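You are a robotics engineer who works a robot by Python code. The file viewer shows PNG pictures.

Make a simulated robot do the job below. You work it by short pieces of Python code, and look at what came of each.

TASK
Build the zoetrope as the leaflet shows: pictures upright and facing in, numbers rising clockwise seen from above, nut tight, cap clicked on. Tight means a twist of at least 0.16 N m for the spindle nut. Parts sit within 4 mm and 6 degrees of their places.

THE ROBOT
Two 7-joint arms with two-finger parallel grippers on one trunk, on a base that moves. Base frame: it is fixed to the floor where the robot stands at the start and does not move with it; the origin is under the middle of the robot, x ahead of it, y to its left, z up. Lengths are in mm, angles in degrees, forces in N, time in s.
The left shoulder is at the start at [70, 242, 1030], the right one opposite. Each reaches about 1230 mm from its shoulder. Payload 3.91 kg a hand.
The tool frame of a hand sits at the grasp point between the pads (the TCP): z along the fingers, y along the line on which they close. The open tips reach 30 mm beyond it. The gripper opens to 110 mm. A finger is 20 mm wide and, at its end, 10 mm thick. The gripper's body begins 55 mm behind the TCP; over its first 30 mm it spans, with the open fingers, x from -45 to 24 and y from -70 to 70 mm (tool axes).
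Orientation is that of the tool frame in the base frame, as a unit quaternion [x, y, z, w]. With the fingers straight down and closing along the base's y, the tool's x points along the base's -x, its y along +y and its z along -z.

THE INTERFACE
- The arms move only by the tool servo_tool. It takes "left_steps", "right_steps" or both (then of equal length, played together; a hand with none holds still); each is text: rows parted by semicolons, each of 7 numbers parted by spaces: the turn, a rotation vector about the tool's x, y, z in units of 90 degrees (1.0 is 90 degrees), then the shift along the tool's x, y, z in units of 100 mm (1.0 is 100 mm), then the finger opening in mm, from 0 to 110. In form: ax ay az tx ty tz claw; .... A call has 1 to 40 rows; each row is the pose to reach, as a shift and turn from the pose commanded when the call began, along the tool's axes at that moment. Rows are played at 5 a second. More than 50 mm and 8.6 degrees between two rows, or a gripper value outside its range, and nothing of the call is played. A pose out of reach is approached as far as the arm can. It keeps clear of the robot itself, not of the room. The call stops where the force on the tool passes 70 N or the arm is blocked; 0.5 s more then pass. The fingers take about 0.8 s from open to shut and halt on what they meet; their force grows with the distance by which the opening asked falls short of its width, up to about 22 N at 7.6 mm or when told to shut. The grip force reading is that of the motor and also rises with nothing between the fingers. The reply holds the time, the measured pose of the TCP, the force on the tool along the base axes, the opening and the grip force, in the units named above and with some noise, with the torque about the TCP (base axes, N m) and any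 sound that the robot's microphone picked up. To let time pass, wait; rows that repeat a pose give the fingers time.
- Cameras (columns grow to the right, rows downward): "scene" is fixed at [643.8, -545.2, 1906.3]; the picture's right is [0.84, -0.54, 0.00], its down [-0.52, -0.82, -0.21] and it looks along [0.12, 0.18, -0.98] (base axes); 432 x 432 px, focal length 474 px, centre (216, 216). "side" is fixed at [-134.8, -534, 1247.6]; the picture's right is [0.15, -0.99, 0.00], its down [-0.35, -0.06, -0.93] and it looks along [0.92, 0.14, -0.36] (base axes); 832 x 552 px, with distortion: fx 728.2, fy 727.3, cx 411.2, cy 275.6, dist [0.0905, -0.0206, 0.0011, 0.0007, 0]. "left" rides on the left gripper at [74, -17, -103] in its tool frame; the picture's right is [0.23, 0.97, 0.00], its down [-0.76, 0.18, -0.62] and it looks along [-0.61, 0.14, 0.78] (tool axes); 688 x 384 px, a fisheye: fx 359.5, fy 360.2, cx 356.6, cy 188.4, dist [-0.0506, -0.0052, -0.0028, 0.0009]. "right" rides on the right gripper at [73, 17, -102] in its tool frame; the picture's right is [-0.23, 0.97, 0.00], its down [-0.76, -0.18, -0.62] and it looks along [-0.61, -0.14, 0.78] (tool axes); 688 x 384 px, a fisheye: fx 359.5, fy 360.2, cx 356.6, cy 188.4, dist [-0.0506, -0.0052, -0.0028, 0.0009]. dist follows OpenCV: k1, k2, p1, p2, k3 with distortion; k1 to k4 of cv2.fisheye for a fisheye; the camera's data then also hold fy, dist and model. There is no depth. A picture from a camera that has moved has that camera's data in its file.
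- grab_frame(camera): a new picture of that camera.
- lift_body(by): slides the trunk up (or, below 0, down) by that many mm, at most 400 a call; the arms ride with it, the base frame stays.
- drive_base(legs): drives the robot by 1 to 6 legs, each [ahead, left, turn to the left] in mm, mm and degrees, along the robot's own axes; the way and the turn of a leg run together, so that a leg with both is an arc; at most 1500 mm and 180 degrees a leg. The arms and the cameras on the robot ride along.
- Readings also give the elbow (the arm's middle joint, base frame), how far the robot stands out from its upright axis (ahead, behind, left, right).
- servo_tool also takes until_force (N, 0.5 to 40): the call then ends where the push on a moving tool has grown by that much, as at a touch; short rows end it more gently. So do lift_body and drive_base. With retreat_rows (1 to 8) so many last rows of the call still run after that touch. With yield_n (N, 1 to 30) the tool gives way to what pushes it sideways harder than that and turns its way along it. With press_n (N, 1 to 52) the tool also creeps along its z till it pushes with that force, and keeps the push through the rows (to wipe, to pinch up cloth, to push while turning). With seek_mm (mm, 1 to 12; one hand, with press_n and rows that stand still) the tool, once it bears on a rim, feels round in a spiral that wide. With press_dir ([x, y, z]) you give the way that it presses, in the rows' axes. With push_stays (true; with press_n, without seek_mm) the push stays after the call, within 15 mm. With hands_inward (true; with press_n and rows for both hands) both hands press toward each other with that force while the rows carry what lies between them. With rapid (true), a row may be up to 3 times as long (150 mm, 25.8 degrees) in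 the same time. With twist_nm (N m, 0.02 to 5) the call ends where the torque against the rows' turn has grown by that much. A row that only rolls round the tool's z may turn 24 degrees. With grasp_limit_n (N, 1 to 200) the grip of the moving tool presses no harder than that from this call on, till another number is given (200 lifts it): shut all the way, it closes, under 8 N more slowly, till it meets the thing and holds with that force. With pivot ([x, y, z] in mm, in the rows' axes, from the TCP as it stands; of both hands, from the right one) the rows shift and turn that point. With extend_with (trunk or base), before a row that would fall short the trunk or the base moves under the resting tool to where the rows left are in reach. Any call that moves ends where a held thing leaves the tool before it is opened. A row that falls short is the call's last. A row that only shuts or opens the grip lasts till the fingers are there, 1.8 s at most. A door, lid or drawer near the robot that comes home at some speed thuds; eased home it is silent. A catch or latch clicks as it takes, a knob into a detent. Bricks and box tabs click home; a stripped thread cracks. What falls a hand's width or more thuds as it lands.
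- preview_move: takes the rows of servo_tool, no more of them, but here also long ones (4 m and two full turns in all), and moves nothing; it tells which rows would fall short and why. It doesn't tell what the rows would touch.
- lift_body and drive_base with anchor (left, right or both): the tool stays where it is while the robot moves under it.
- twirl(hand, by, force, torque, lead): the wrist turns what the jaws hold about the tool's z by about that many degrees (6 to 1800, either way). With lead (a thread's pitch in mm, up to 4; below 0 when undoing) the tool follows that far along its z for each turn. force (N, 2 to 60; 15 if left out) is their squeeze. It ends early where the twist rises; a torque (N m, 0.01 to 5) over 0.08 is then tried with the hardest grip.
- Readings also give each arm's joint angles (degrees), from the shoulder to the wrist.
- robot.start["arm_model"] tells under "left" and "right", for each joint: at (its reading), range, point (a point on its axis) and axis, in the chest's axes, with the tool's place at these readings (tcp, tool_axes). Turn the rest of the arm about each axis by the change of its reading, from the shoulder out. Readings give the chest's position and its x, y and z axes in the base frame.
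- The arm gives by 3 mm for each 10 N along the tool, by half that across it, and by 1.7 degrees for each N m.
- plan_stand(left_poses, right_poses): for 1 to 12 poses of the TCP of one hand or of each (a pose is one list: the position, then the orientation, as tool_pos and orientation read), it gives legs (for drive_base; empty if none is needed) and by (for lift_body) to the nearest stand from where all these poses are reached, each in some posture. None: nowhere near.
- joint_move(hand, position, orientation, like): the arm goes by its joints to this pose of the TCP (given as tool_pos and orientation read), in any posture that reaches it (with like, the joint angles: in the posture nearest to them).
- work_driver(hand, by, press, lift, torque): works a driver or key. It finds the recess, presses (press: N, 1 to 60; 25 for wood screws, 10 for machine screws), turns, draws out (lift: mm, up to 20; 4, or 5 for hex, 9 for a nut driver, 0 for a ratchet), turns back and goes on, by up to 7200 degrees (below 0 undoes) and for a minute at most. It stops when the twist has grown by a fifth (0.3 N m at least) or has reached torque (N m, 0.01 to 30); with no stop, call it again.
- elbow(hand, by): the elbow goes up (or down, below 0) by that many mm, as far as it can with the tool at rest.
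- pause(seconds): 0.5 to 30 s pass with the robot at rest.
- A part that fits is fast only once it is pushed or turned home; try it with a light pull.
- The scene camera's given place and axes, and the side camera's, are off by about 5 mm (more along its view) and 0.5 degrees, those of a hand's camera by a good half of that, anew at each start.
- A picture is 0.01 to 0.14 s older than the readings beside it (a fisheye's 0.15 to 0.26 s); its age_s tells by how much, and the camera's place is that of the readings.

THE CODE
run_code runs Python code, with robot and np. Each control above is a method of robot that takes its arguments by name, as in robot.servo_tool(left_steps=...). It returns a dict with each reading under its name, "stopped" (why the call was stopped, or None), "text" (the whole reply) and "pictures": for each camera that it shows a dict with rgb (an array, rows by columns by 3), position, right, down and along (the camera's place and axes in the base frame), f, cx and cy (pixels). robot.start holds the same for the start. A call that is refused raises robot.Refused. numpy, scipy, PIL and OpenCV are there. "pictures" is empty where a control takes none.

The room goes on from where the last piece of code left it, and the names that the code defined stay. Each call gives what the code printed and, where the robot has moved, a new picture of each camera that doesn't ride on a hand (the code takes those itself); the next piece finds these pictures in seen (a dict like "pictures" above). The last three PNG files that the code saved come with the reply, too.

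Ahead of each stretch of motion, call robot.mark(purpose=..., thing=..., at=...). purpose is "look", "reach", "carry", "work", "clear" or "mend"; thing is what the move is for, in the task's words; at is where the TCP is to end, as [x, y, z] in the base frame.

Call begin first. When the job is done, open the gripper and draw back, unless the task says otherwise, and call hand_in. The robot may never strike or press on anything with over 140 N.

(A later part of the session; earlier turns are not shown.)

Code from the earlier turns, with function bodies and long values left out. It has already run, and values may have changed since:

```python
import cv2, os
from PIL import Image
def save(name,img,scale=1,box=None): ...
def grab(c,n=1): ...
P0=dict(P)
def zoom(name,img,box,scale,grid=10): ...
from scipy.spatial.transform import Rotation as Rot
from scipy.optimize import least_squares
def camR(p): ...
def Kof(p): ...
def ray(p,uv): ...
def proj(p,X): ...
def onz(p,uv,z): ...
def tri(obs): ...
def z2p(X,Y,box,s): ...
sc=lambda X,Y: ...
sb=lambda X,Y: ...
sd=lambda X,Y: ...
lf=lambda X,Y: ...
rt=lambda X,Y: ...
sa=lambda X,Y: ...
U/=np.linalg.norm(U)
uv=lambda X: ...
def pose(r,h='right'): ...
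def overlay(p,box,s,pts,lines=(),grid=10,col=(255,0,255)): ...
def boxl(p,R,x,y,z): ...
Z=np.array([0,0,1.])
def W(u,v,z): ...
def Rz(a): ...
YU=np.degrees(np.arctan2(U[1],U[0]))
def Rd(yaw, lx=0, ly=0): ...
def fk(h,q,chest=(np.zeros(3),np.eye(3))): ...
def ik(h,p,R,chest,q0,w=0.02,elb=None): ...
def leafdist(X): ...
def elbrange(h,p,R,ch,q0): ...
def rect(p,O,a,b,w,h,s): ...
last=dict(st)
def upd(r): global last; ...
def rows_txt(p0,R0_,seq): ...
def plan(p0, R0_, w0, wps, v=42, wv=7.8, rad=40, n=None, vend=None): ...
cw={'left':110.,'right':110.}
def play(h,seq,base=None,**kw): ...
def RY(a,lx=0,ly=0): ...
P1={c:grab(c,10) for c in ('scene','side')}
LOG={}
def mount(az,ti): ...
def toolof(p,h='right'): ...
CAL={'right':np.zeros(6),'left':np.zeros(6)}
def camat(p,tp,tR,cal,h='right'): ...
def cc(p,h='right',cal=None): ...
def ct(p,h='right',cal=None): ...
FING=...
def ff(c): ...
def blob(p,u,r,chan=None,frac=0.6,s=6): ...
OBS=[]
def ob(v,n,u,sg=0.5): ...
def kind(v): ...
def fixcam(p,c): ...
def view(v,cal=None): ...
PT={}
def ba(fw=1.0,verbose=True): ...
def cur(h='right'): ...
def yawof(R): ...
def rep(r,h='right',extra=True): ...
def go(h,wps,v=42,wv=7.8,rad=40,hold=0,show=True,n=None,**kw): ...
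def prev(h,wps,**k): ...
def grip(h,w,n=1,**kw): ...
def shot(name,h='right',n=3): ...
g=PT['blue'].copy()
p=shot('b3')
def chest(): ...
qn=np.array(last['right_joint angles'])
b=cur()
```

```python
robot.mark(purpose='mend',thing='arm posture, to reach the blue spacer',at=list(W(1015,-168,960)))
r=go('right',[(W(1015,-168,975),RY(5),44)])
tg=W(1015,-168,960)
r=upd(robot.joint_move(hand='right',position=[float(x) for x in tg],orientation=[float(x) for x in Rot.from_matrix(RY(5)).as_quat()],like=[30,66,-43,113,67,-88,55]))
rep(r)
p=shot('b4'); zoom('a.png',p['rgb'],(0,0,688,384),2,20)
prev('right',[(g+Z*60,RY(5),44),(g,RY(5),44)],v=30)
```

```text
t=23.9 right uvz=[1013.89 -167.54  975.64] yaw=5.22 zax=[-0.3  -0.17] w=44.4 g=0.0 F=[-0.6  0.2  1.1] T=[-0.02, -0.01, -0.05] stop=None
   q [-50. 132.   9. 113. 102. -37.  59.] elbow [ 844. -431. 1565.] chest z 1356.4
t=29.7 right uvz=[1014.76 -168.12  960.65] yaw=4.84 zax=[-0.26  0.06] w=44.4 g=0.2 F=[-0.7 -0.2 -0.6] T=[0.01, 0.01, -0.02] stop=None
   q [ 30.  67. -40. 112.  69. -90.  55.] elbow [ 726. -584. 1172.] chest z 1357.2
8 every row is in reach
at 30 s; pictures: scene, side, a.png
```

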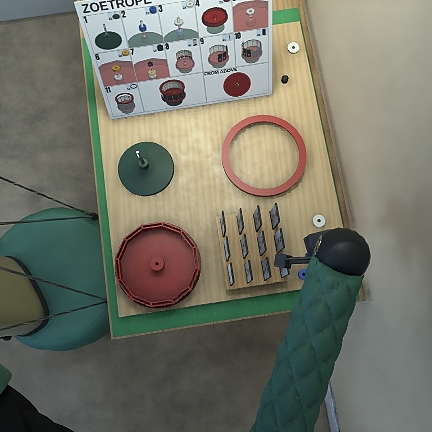

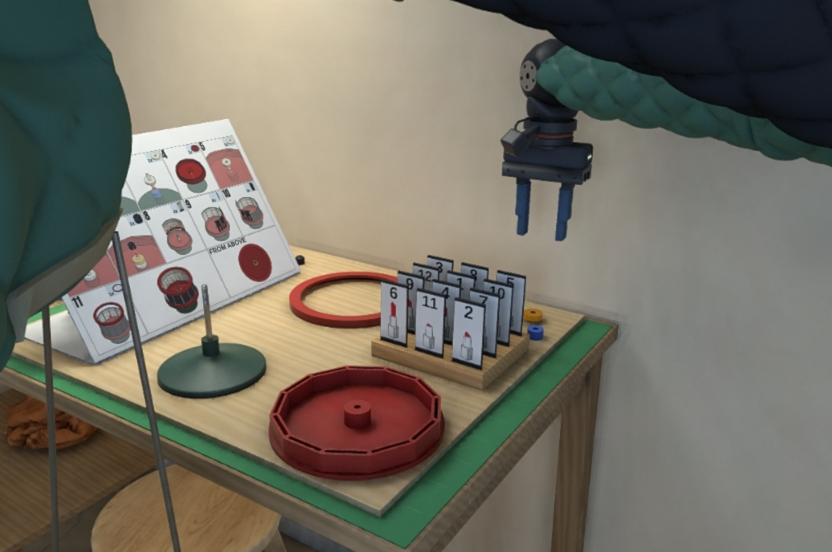

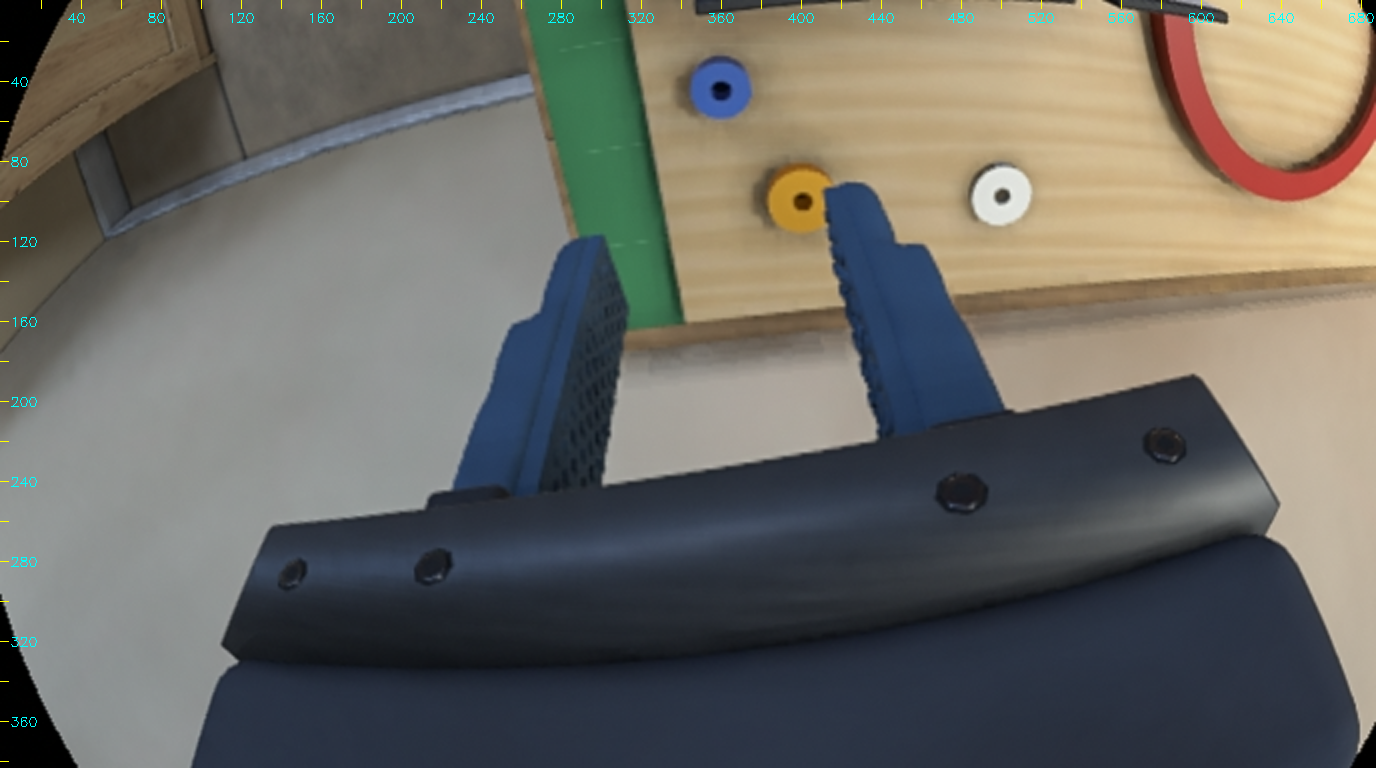

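```python
def auto(v,names,rad=4.3,sg=0.25,add=True):
    p=view(v)
    for n in names:
        u=proj(p,PT[n]); r=rad*360/np.linalg.norm(PT[n]-p['position'])*0.93
        c=blob(p,u,r); print(v,n,c,'pred err',c-u)
        if add: ob(v,n,c,sg)
auto('b3',['blue','w1']); auto('b4',['blue','nut','w1'])
ba(verbose=False)
g=PT['blue'].copy(); g[2]=803
robot.mark(purpose='reach',thing='blue spacer',at=list(g))
r=go('right',[(g+Z*70,RY(5),44),(g,RY(5),44)],v=30,hold=1)
p=shot('b5'); zoom('a.png',p['rgb'],(0,0,688,384),2,20)
```

```text
b3 blue [354.41  93.32] pred err [ 1.86 -0.99]
b3 w1 [554.59 163.79] pred err [ 0.98 -0.9 ]
b4 blue [360.19  44.9 ] pred err [ 1.77 -0.41]
b4 nut [401.01 100.39] pred err [ 1.52 -0.45]
b4 w1 [500.67  97.69] pred err [ 1.26 -0.26]
{'right': [-2.68, -2.34, -0.45, -0.11, -0.2, 0.07], 'left': [-5.87, -0.28, 1.94, -0.24, -0.47, 0.24], 'scene': [0.13, 4.24, 1.38, -0.13, 0.49, -0.5], 'side': [-2.87, -0.59, 1.46, -0.06, 0.4, -0.1]} sd right [0.59 0.23 1.01 0.06 0.07 0.1 ]
{'bc': [1138.1, -202.8, 768.6], 'blue': [1021.3, -168.0, 780.2], 'boss': [684.6, 153.6, 820.5], 'c2R': [846.6, -170.6, 882.7], 'c5R': [970.4, -168.9, 880.6], 'c6L': [851.1, -7.9, 881.5], 'cap': [1071.7, 334.4, 777.2], 'fa': [942.7, 321.7, 813.3], 'hub': [682.5, -89.1, 795.2], 'leafL': [612.8, 301.6, 771.9], 'leafR': [1030.8, 300.8, 771.1], 'mc': [1144.3, -247.4, 759.9], 'n10': [951.5, 386.5, 925.1], 'n8': [786.5, 384.8, 925.7], 'nut': [1075.6, -140.4, 781.1], 'spin': [684.4, 153.7, 894.8], 'w1': [1084.6, -45.1, 774.1], 'w2': [1113.3, 424.6, 772.5]}
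t=31.7 right uvz=[1019.93 -168.19  802.83] yaw=4.88 zax=[ 0.09 -0.08] w=44.4 g=0.0 F=[ 0.2 -0.1  0.5] T=[-0.01, -0.02, -0.02] stop=None
   q [ 24.  61. -46. 102.  59. -79.  51.] elbow [ 719. -554. 1108.] chest z 1359.0
at 32 s; pictures: scene, side, a.png
```

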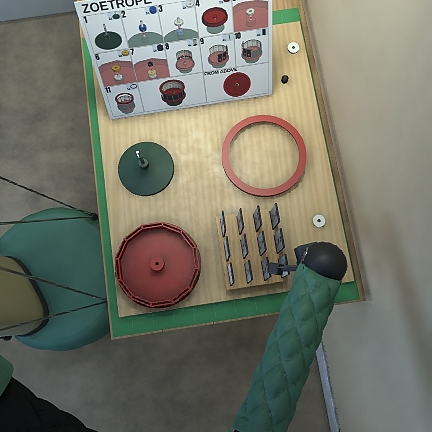

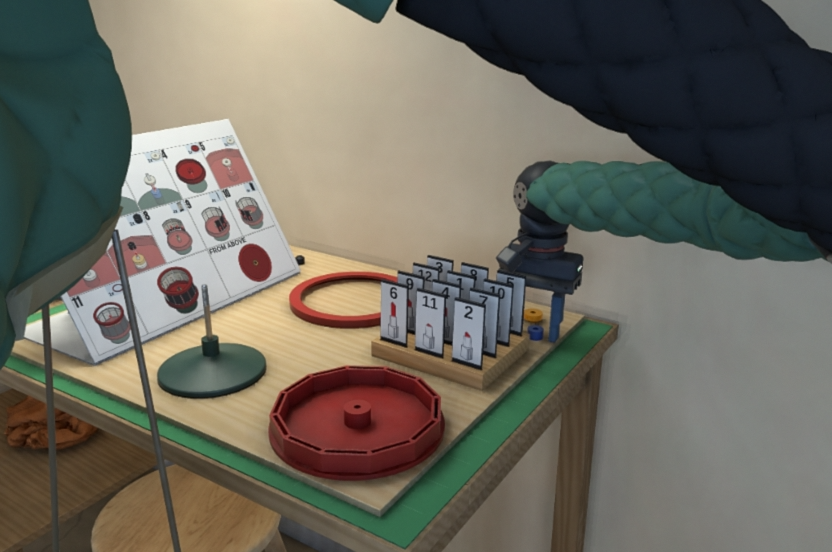

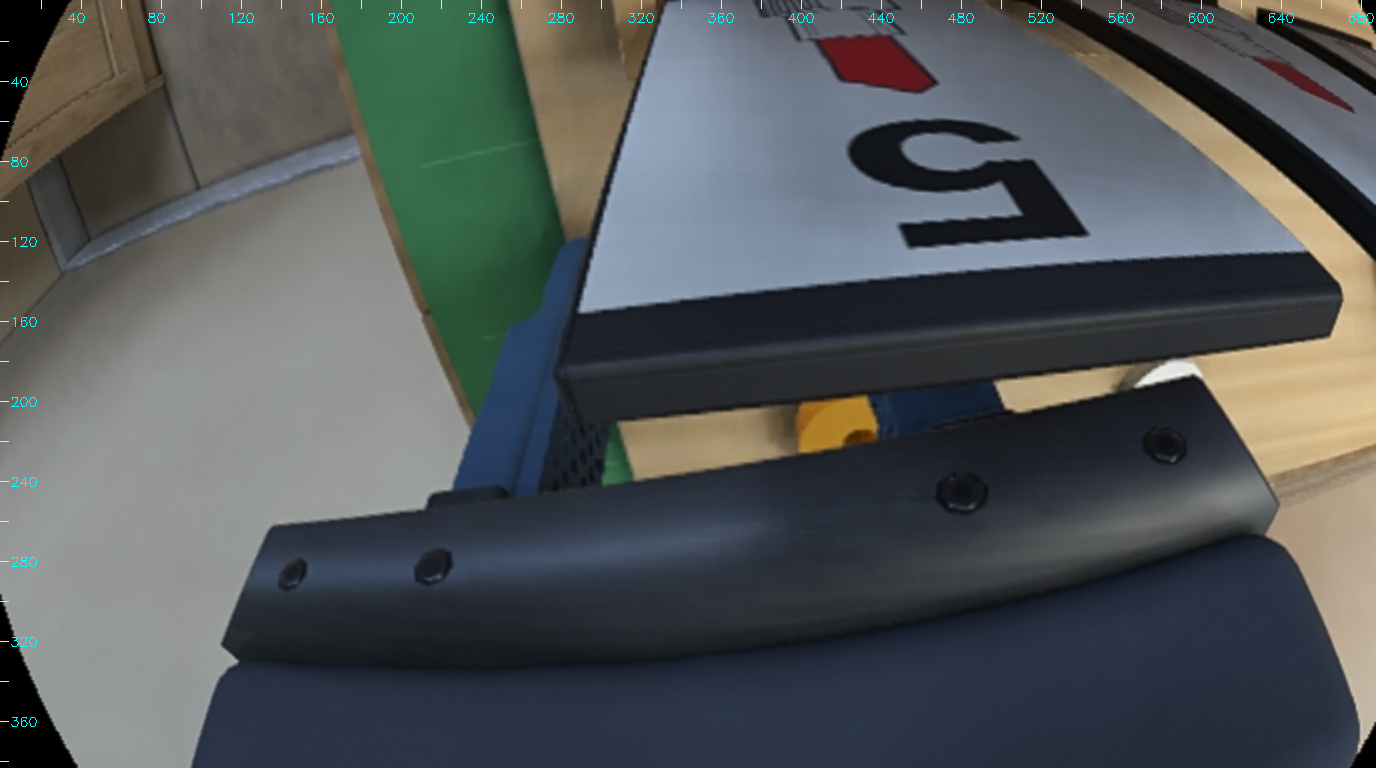

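```python
r=grip('right',0)
sp=PT['spin'].copy()
robot.mark(purpose='carry',thing='blue spacer onto the spindle',at=[sp[0],sp[1],855])
p0,_=cur()
r=go('right',[(np.r_[p0[:2],965],RY(5),0),(np.r_[sp[:2],950]+U*32,RY(5),0)],rad=45,hold=1)
p=shot('s1'); zoom('a.png',p['rgb'],(0,0,688,384),2,20); zoom('b.png',p['rgb'],(270,0,450,180),7,10)
```

```text
t=32.7 right uvz=[1020.23 -168.49  802.14] yaw=5.26 zax=[0.2  0.07] w=22.3 g=21.5 F=[-0.4  1.   1.2] T=[0.02, -0.02, -0.01] stop=None
t=37.5 right uvz=[717.92 155.42 951.2 ] yaw=4.69 zax=[-0.15  0.02] w=22.3 g=22.3 F=[ 0.7 -0.3  0.1] T=[0.03, 0.02, -0.01] stop=None
   q [  46.   37.  -71.  130.   56. -103.  102.] elbow [ 826. -329. 1051.] chest z 1358.0
at 38 s; pictures: scene, side, a.png, b.png
```

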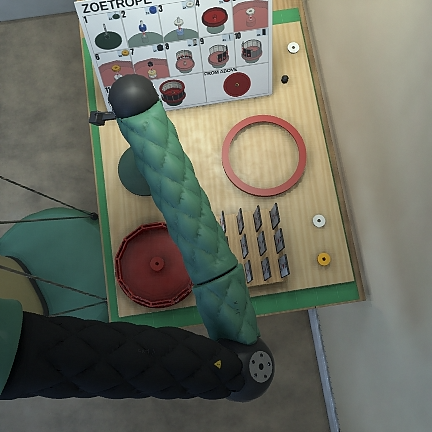

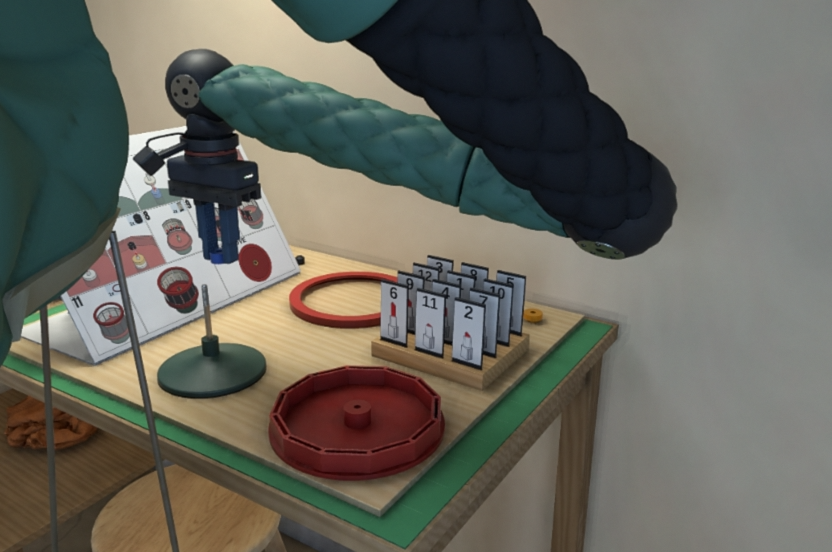

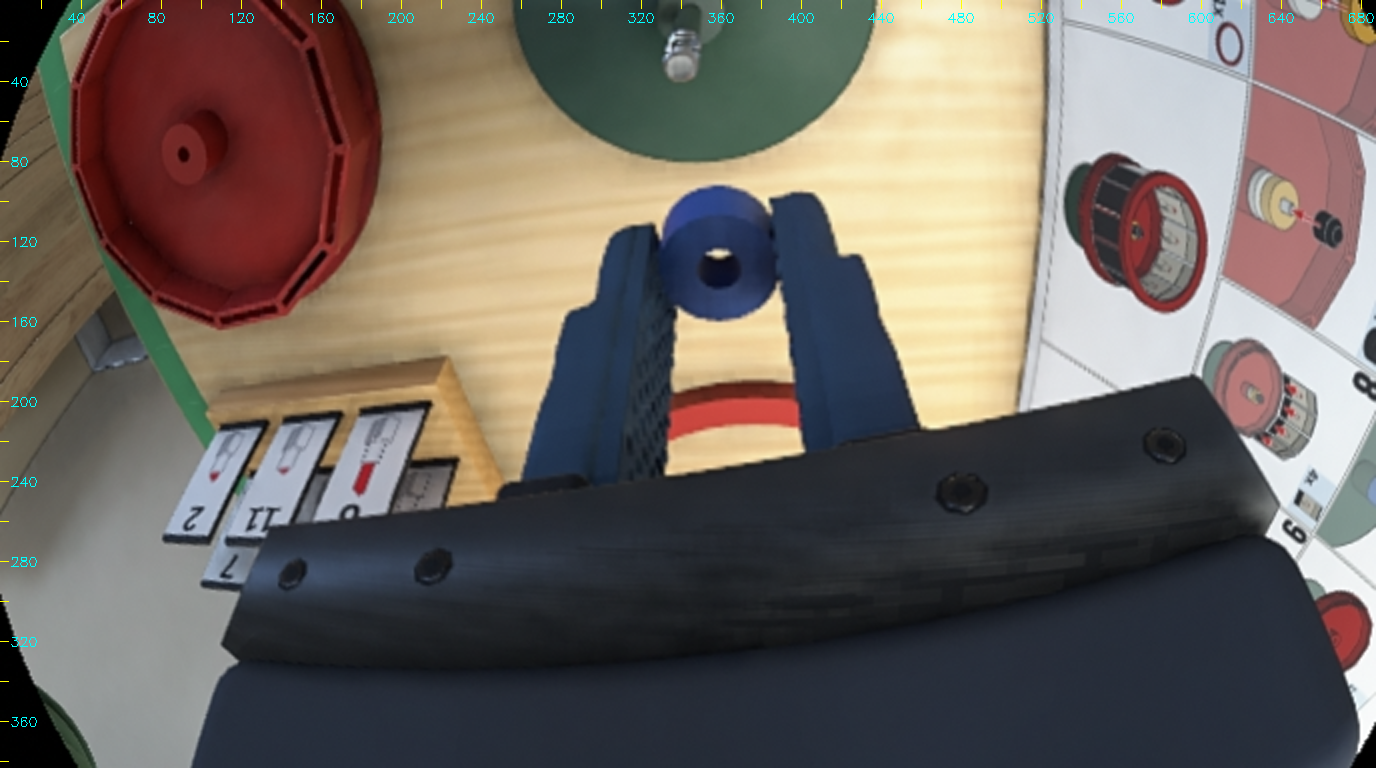

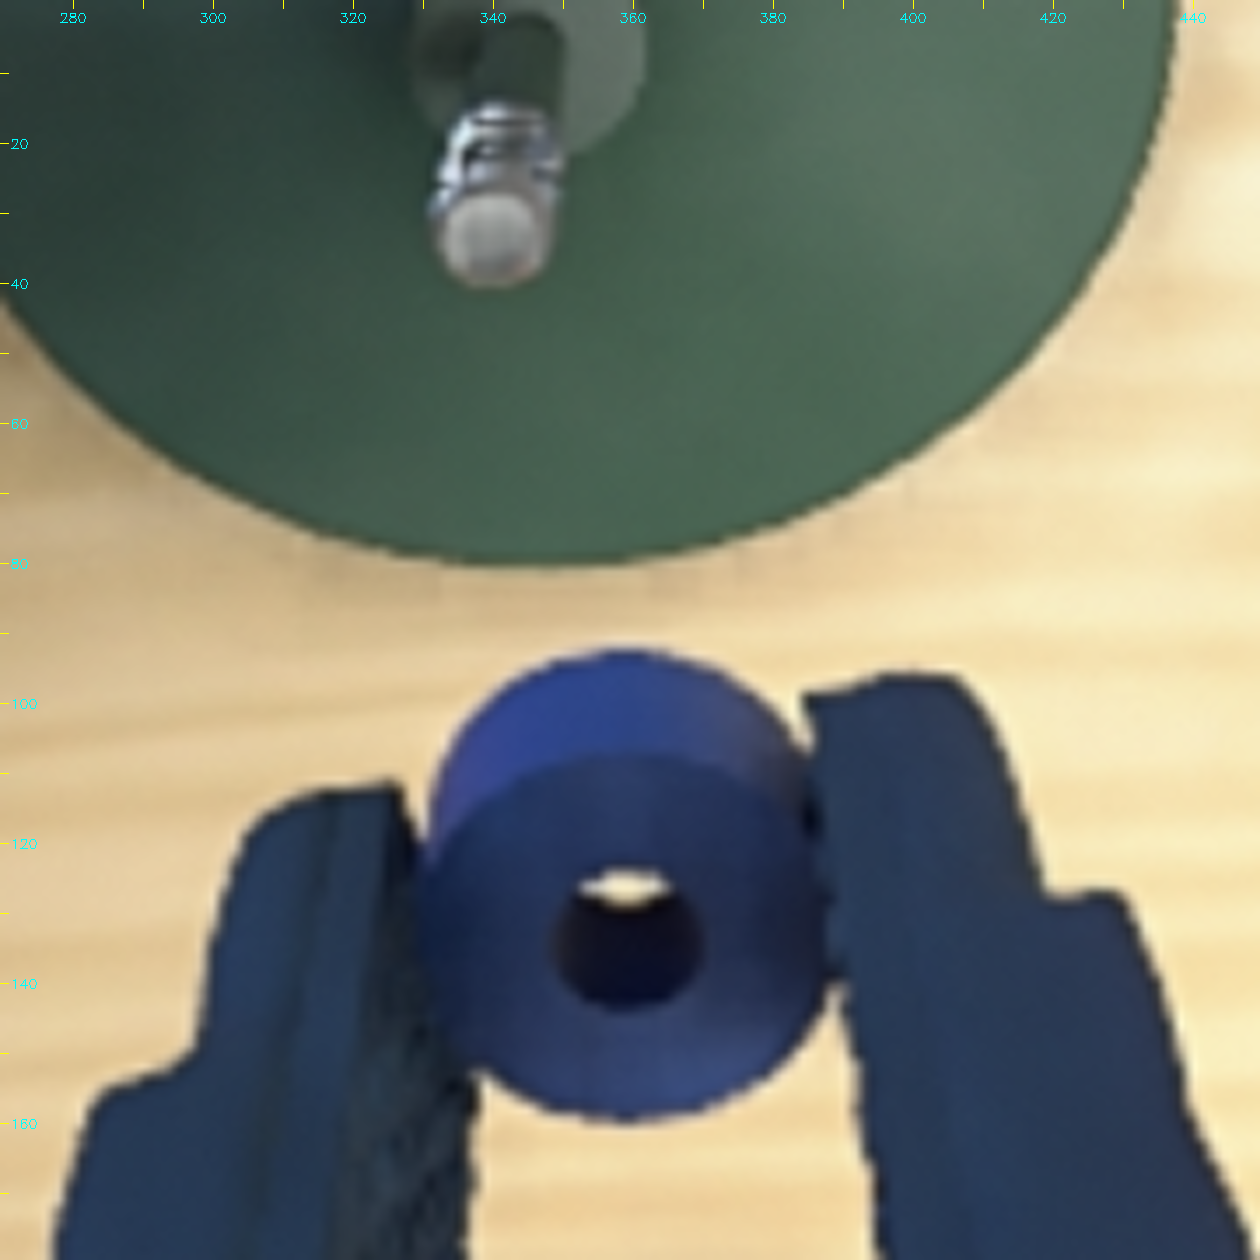

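```python
from scipy.ndimage import map_coordinates, gaussian_filter1d
def edges(img,q,nrm,k=4,pol=0,chan=None):
    t=np.arange(-k-1,k+1.01,0.25); tg=np.c_[-nrm[:,1],nrm[:,0]]
    acc=0
    for o in(-1,0,1):
        X=q[:,None,:]+nrm[:,None,:]*t[None,:,None]+tg[:,None,:]*o*0.8
        acc=acc+np.stack([map_coordinates(img[...,c].astype(np.float32),[X[...,1],X[...,0]],order=1,mode='nearest') for c in range(3)],-1)/3
    G=gaussian_filter1d(acc,2.5,axis=1,order=1)*4
    g=np.linalg.norm(G,axis=2) if pol==0 else pol*(G.sum(2)/1.73 if chan is None else G@np.array(chan,float))
    g=g[:,3:-3]; tt=t[3:-3]; j=np.clip(np.argmax(g,1),1,len(tt)-2); i=np.arange(len(q))
    a,b,c=g[i,j-1],g[i,j],g[i,j+1]; d=np.clip(0.5*(a-c)/np.minimum(a-2*b+c,-1e-6),-1,1)
    ok=(j>1)&(j<len(tt)-2)&(q[:,0]>2)&(q[:,0]<img.shape[1]-3)&(q[:,1]>2)&(q[:,1]<img.shape[0]-3)
    return tt[j]+d*0.25,np.where(ok,b,0)
def circ(c,r,a0=0,a1=360,n=48,R=np.eye(3)):
    a=np.radians(np.linspace(a0,a1,n)); e=np.c_[np.cos(a),np.sin(a),0*a]@R.T; t=np.c_[-np.sin(a),np.cos(a),0*a]@R.T
    return c+r*e,t,e
def fitc(p,model,x0,ks=(5,3,2),thr=4,prior=None,mask=None,draw=None):
    # model(x)-> list of (points,tangents,outward,polarity)
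    x=np.array(x0,float)
    for k in ks:
        M=model(x); T=[];N=[];Wt=[]
        for m in M:
            X,t,e=m[:3]; pol=m[3] if len(m)>3 else 0
            q=proj(p,X); tq=proj(p,X+t*0.1)-q; tq/=np.linalg.norm(tq,axis=1)[:,None]; nr=np.c_[tq[:,1],-tq[:,0]]
            sg=np.sign(((proj(p,X+e*0.1)-q)*nr).sum(1)); nr*=np.where(sg==0,1,sg)[:,None]
            d,g=edges(p['rgb'],q,nr,k,pol,m[4] if len(m)>4 else None); w=(g>thr)*1.0
            if mask is not None: w*=mask[np.clip(q[:,1].round().astype(int),0,mask.shape[0]-1),np.clip(q[:,0].round().astype(int),0,mask.shape[1]-1)]
            T.append(q+nr*d[:,None]);N.append(nr);Wt.append(w)
        T,N,Wt=map(np.concatenate,(T,N,Wt))
        def f(y):
            e=((proj(p,np.concatenate([m[0] for m in model(y)]))-T)*N).sum(1)*Wt
            return e if prior is None else np.r_[e,prior(y)]
        s=least_squares(f,x,loss='cauchy',f_scale=0.5); x=s.x
    e=s.fun[:len(Wt)][Wt>0]
    fitc.last=(T[Wt>0],proj(p,np.concatenate([m[0] for m in model(x)])))
    if draw is not None: draw.append(fitc.last)
    return x,(int(Wt.sum()),len(Wt),round(float(np.median(np.abs(e))),2) if len(e) else None)
def showfit(name,p,D,box,s):
    im=zoom(None,p['rgb'],box,s,10 if s>3 else 20)
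    for T,Q in D:
        for q in Q: cv2.circle(im,tuple(np.round((q-np.array(box[:2])+0.5)*s).astype(int)),1,(0,255,0),-1)
        for q in T: cv2.circle(im,tuple(np.round((q-np.array(box[:2])+0.5)*s).astype(int)),1,(255,0,255),-1)
    if name: Image.fromarray(im).save(name)
    return im
p=LOG['s1']; pt=ct(p); pw=cc(p); D=[]
c0=onz(pt,(359.1,133.8),21.3); print(c0)
x,i=fitc(pt,lambda x:[circ([x[0],x[1],21.3],x[2],115,245),circ([x[0],x[1],21.3],x[2],-50,70),circ([x[0],x[1],21.3],x[3],70,310),circ([x[0],x[1],21.3+x[4]],x[2],-60,80)],[c0[0],c0[1],12,4.3,12],ks=(3,2,2),thr=2,draw=D); print('spacer',x,i)
held=np.array([x[0],x[1],21.3+x[4]])
top=onz(pw,z2p(492,236,(270,0),7),895); print('top',uv(top))
x,i=fitc(pw,lambda x:[circ([x[0],x[1],895],x[2])],[top[0],top[1],2.9],ks=(2,1.5),draw=D); print(uv(np.r_[x[:2],895]),x[2],i); utop=proj(pw,np.r_[x[:2],895])
x,i=fitc(pw,lambda x:[circ([x[0],x[1],777],x[2],YU-100,YU+100,80)],[top[0],top[1],70],ks=(8,3,2),draw=D); print('base rim',uv(np.r_[x[:2],777]),x[2],i)
x,i=fitc(pw,lambda x:[circ([x[0],x[1],821],x[2],YU-110,YU-40,20),circ([x[0],x[1],821],x[2],YU+30,YU+110,20)],[top[0],top[1],11],ks=(4,2,2),thr=2,draw=D); print('boss',uv(np.r_[x[:2],821]),x[2],i)
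showfit('a.png',p,D,(250,0,450,180),6)
ob('s1','spin',utop,0.3); ob('s1','hub',blob(p,(91.3,77),3),0.4); ba(verbose=False)
```

```text
[ 0.75 -0.38 21.3 ]
spacer [ 0.4  -0.42 12.24  4.28 14.21] (186, 192, 0.13)
top [683.39 151.52 895.  ]
[683.83 151.62 895.  ] 3.2826231628205296 (48, 48, 0.14)
base rim [682.99 151.52 777.  ] 70.20777358637767 (71, 80, 0.07)
boss [683.14 151.64 821.  ] 10.902167004597365 (36, 40, 0.11)
{'right': [-2.47, -2.58, -0.34, -0.11, -0.26, -0.12], 'left': [-4.54, -0.42, 1.91, -0.22, -0.45, 0.07], 'scene': [0.05, 3.71, 2.46, -0.15, 0.51, -0.28], 'side': [-1.88, -4.36, 2.37, 0.03, 0.44, 0.08]} sd right [0.58 0.21 1.   0.05 0.05 0.05]
{'bc': [1138.1, -202.4, 768.9], 'blue': [1021.3, -168.0, 780.5], 'boss': [683.3, 151.7, 822.1], 'c2R': [846.4, -171.4, 883.5], 'c5R': [970.3, -169.0, 881.0], 'c6L': [850.3, -8.8, 882.5], 'cap': [1069.4, 334.1, 778.3], 'fa': [940.8, 320.9, 814.4], 'hub': [681.7, -91.0, 796.8], 'leafL': [611.0, 299.2, 773.9], 'leafR': [1028.9, 300.4, 772.1], 'mc': [1144.4, -246.9, 760.6], 'n10': [949.2, 385.5, 926.3], 'n8': [784.8, 383.3, 927.0], 'nut': [1075.4, -140.3, 781.5], 'spin': [683.5, 151.6, 896.4], 'w1': [1084.1, -45.0, 774.4], 'w2': [1110.9, 424.7, 773.1]}
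at 38 s; pictures: a.png
```

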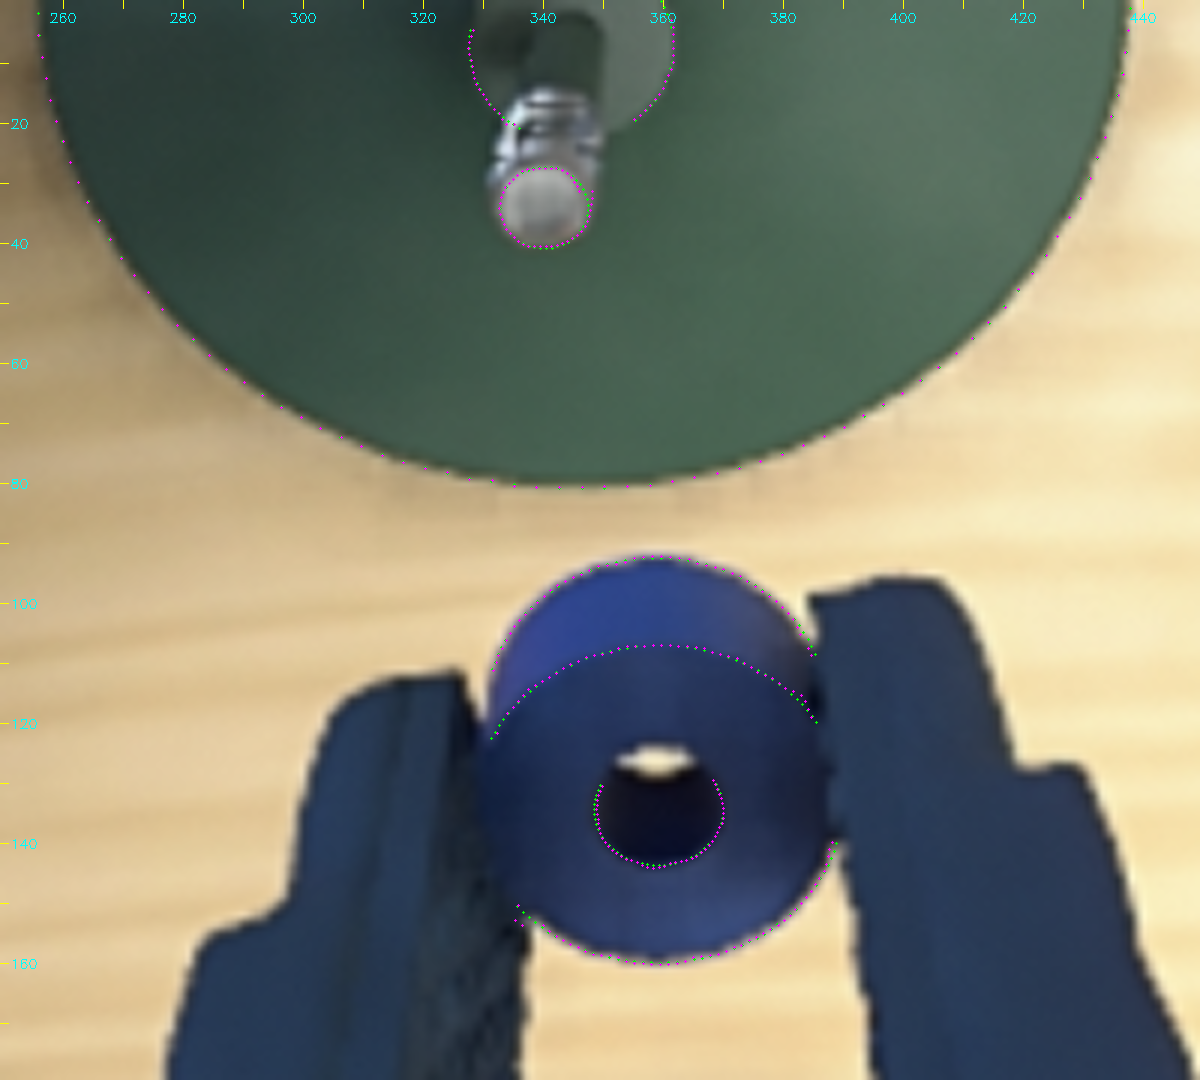

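```python
SP=W(683.2,151.6,896)
held=np.array([1.5,-0.15,33.0])
def tcpfor(X,held,R): return X-R@held
def fmask(p,w,extra=()):
    # pixels not covered by the hand itself
    pt=ct(p); m=np.ones(p['rgb'].shape[:2],np.uint8)
    for sg in(-1,1):
        pts=[[x,sg*(w/2+y),z] for x in(-12,12) for y,z in((-2,32),(13,32),(18,2),(18,-55),(-2,-55))]
        cv2.fillConvexPoly(m,cv2.convexHull(proj(pt,pts).round().astype(np.int32)),0)
    cv2.fillPoly(m,[np.array([[100,384],[105,315],[132,257],[300,236],[450,212],[600,182],[648,250],[688,300],[688,384]])],0)
    for e in extra: cv2.fillConvexPoly(m,cv2.convexHull(proj(pt,e).round().astype(np.int32)),0)
    return m
def cyl(c,r,z0,z1): return np.vstack([circ(np.array([c[0],c[1],z]),r,n=24)[0] for z in(z0,z1)])
def measure_base(p,mask,D=None):
    pw=cc(p); az=np.degrees(np.arctan2(*(SP-pw['position'])[1::-1]))
    x,i=fitc(pw,lambda x:[circ(x,70,az-150,az+150,150)+(1,)],[SP[0],SP[1],777.8],ks=(6,3,2),mask=mask,draw=D,prior=lambda y:[(y[2]-777.8)*0.3]); 
    print('base rim',uv(x),i); return x
R=RY(5)
r=go('right',[(tcpfor(SP+Z*4,held,R),R,0)],v=15,hold=1)
p=shot('s2'); D=[]; m=fmask(p,23,[cyl(held,14,17,35)])
b=measure_base(p,m,D); tp,tR=toolof(p); print('held',uv(tp+tR@held))
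x,i=fitc(cc(p),lambda x:[circ([x[0],x[1],821],x[2],YU-110,YU-40,20),circ([x[0],x[1],821],x[2],YU+30,YU+110,20)],[b[0],b[1],11],ks=(3,2,2),thr=2,draw=D); print('boss',uv(np.r_[x[:2],821]),x[2],i)
showfit('a.png',p,D,(250,0,460,180),6)
zoom('b.png',grab('side',6)['rgb'],(170,230,250,360),8,10)
```

```text
t=38.9 right uvz=[684.6  151.84 931.69] yaw=5.22 zax=[ 0.41 -0.29] w=22.3 g=22.1 F=[-0.6 -0.2 -1. ] T=[0.01, 0.01, 0.02] stop=None
   q [  44.   36.  -74.  132.   53. -104.  104.] elbow [ 813. -325. 1032.] chest z 1358.0
base rim [681.3  150.86 776.05] (76, 150, 0.09)
held [683.36 151.38 898.68]
boss [680.52 151.14 821.  ] 10.987794636132463 (40, 40, 0.14)
at 39 s; pictures: scene, side, a.png, b.png
```

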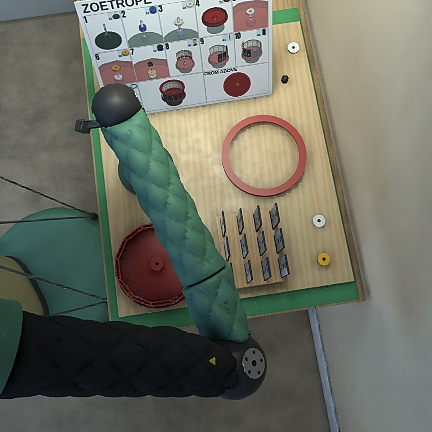

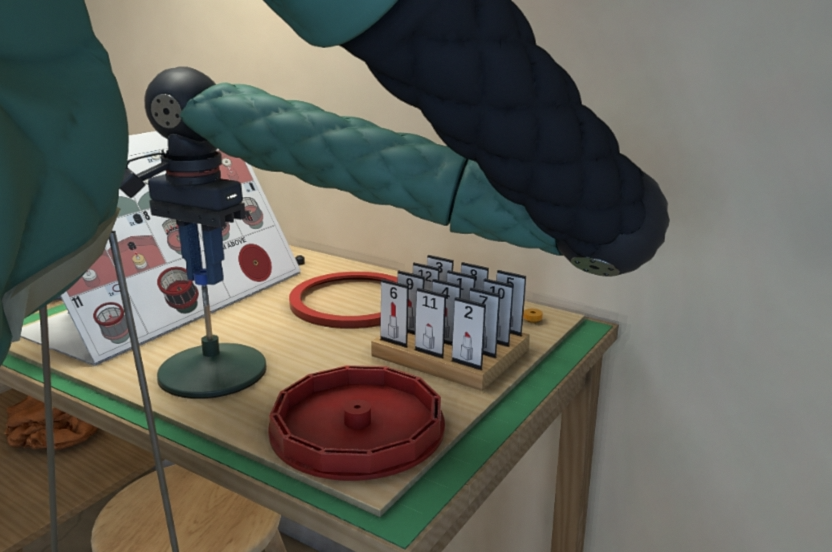

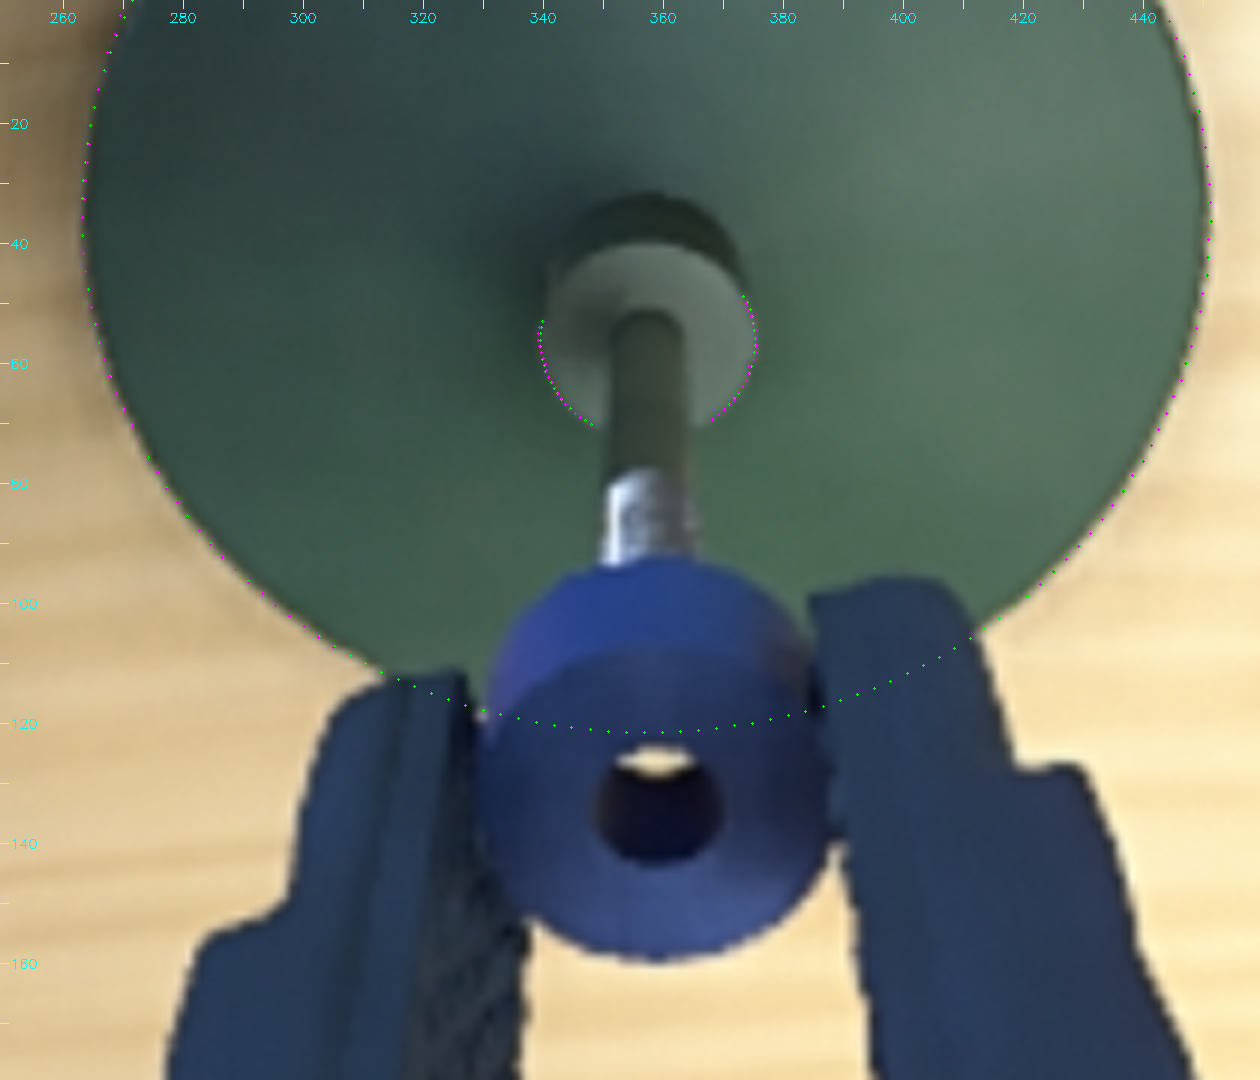

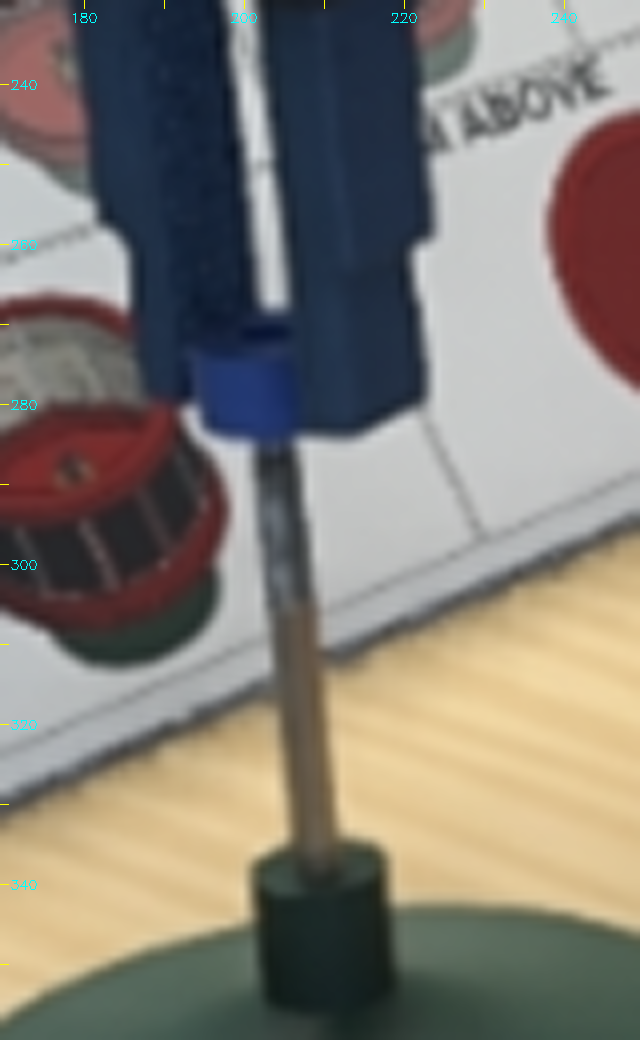

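```python
def leafplane():
    Q=np.array([PT[n] for n in('fa','n8','n10','leafL','leafR')]); c=Q.mean(0); n=np.linalg.svd(Q-c)[2][2]; return c,n
def onplane(p,u,c,n):
    d=np.atleast_2d(ray(p,u)); return p['position']+d*(((c-p['position'])@n)/(d@n))[:,None]
a,b=LOG['s1'],LOG['s2']; A=cc(a); B=cc(b)
ga=cv2.cvtColor(a['rgb'],cv2.COLOR_RGB2GRAY); gb=cv2.cvtColor(b['rgb'],cv2.COLOR_RGB2GRAY)
m=np.zeros_like(ga); m[10:170,530:670]=1
f=cv2.goodFeaturesToTrack(ga,60,0.03,6,mask=m).reshape(-1,2); X=onplane(A,f,*leafplane())
m=np.zeros_like(ga); m[5:165,30:195]=1
f2=cv2.goodFeaturesToTrack(ga,40,0.05,6,mask=m).reshape(-1,2); X2=onz(A,f2,797); rr=np.linalg.norm(X2[:,:2]-PT['hub'][:2],axis=1); k=((rr>85)&(rr<101))|(rr<6)
f=np.vstack([f,f2[k]]).astype(np.float32); X=np.vstack([X,X2[k]])
g0=proj(B,X).astype(np.float32)
g1,stt,err=cv2.calcOpticalFlowPyrLK(ga,gb,f,g0.copy(),winSize=(11,11),maxLevel=1,flags=cv2.OPTFLOW_USE_INITIAL_FLOW)
k=(stt.ravel()==1)&(np.linalg.norm(g1-g0,axis=1)<6)&(g1[:,1]>5)&(fmask(b,23)[g1[:,1].astype(int).clip(0,383),g1[:,0].astype(int).clip(0,687)]>0)
tp,tR=toolof(b)
D=[]; m=fmask(b,23,[cyl(held,14,17,35)]); bb=measure_base(b,m,D); rimpx=D[0][0]
def ff(x):
    q=camat(b,tp+x[:3],Rot.from_rotvec(x[3:],degrees=True).as_matrix()@tR,CAL['right'])
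    e=(proj(q,X[k])-g1[k]).ravel()
    y=onz(q,rimpx,777.8); return np.r_[e,(np.linalg.norm(y[:,:2]-b1[:2],axis=1)-70)*1.3]
b1=measure_base(a,fmask(a,23),None)
s=least_squares(ff,np.zeros(6),loss='cauchy',f_scale=0.4)
R2=Rot.from_rotvec(s.x[3:],degrees=True).as_matrix()@tR
print(k.sum(),np.median(np.abs(s.fun)),'true s2 in frame of s1:',uv(tp+s.x[:3]),yawof(R2),np.degrees(uv(R2[:,2])[:2]))
print('commanded',uv(tcpfor(SP+Z*4,held,RY(5))))
rp,rR=pose(last); print('reading',uv(rp),yawof(rR),np.degrees(uv(rR[:,2])[:2]))
```

```text
base rim [681.3  150.86 776.05] (76, 150, 0.09)
base rim [683.06 151.44 777.79] (90, 150, 0.08)
78 0.1677513439278201 true s2 in frame of s1: [686.69 152.14 933.37] 5.207923988139612 [ 0.28 -0.2 ]
commanded [684.68 151.88 933.  ]
reading [685.91 151.36 931.6 ] 5.296141286619445 [ 0.42 -0.25]
at 39 s; pictures: none, as the robot has not moved
```

```python
p=LOG['s2']; pt=ct(p); D=[]
x,i=fitc(pt,lambda x:[circ(x,12,125,245),circ(x,12,-50,70),circ(x,4.2,70,310),circ(x+[0,0,14],12,-60,80)],[1.8,-0.1,18.9],ks=(2,2),thr=2,draw=D); print('spacer',x,i)
held=x+[0,0,14]
pw=cc(p); m=fmask(p,23,[cyl(held,14,17,35)])
def basemodel(x,az): return [circ(x,70,az-150,az+150,150)+(1,),circ(x+[0,0,43.2],11,az+30,az+330,60)]
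x,i=fitc(pw,lambda x:basemodel(x,YU),bb,ks=(2,2),thr=2,mask=m,draw=D); print('base',uv(x),i)
tp,tR=toolof(p); hw=tp+tR@held; off=np.r_[(x-hw)[:2],0]; print('held',held,uv(hw),'offset',uv(off))
r=go('right',[(tp+off*0.9-Z*1,RY(5),0),(tp+off*0.9-Z*14,RY(5),0)],v=3,rad=1,until_force=5,hold=1)
p=shot('s3'); D=[]
x,i=fitc(cc(p),lambda x:basemodel(x,YU),bb,ks=(4,2,2),thr=2,mask=m,draw=D); tp,tR=toolof(p); hw=tp+tR@held; print('base',uv(x),i,'held',uv(hw),'reading',uv(pose(last)[0]))
showfit('a.png',p,D,(250,0,460,180),5)
```

```text
spacer [ 1.9  -0.11 18.71] (187, 192, 0.13)
base [681.14 150.95 776.13] (135, 210, 0.14)
held [ 1.9  -0.11 32.71] [682.96 151.39 898.97] offset [-1.81 -0.44  0.  ]
t=40.4 right uvz=[683.82 151.37 928.26] yaw=5.27 zax=[-0.21 -0.18] w=22.3 g=21.9 F=[-0.7  0.4 -1. ] T=[0.0, -0.02, 0.0] stop=stopped in row 5 (right hand): the force on the tool changed by as much as was asked; the commanded pose now lies on the row's line, as far along as the tool got
   q [  43.   36.  -74.  131.   53. -103.  104.] elbow [ 813. -327. 1030.] chest z 1358.0
    ["stopped in row 5 (right hand): the force on the tool changed by as much as was asked; the commanded pose now lies on the row's line, as far along as the tool got"]
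base [682.44 151.15 777.96] (135, 210, 0.12) held [681.83 150.98 895.56] reading [684.17 150.59 926.9 ]
at 40 s; pictures: scene, side, a.png
```

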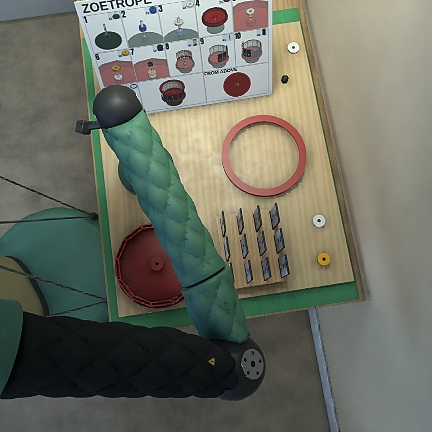

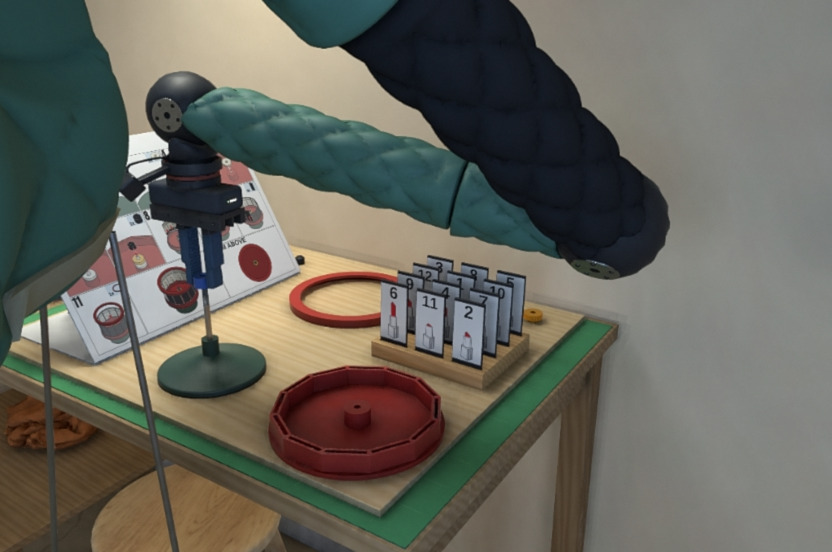

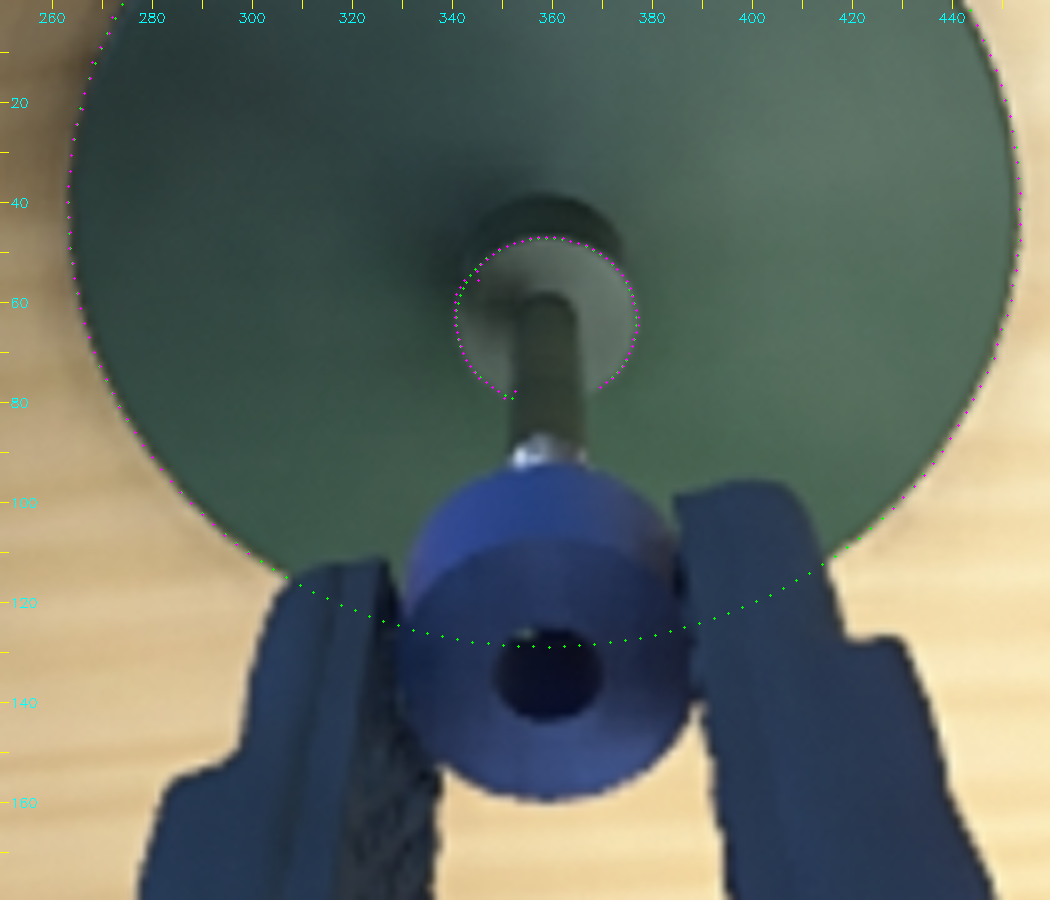

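```python
r=upd(robot.pause(seconds=0.6)); rep(r)
p=shot('s4'); D=[]
x,i=fitc(cc(p),lambda x:basemodel(x,YU),bb,ks=(4,2,2),thr=2,mask=m,draw=D); tp,tR=toolof(p); hw=tp+tR@held; print('base',uv(x),i,'held',uv(hw),'reading',uv(pose(last)[0]))
x2,i=fitc(ct(p),lambda x:[circ(x,12,125,245),circ(x,12,-50,70),circ(x,4.2,70,310),circ(x+[0,0,14],12,-60,80)],[1.8,-0.1,18.9],ks=(2,2),thr=2,draw=D); print('spacer',x2,i)
im=(np.clip(p['rgb']/255.,0,1)**0.55*255).astype(np.uint8)
zoom('a.png',im,(320,70,400,170),10)
zoom('b.png',grab('side',8)['rgb'],(180,255,235,320),14,10)
```

```text
t=41.0 right uvz=[683.76 151.34 928.38] yaw=5.27 zax=[-0.2  -0.18] w=22.3 g=21.9 F=[0.2 0.6 0.1] T=[0.02, 0.03, 0.0] stop=None
   q [  43.   36.  -74.  131.   53. -103.  104.] elbow [ 813. -327. 1030.] chest z 1358.0
base [682.53 151.08 777.82] (133, 210, 0.12) held [681.77 150.95 895.67] reading [684.08 150.55 927.  ]
spacer [ 2.   -0.11 18.56] (187, 192, 0.11)
at 41 s; pictures: scene, side, a.png, b.png
```

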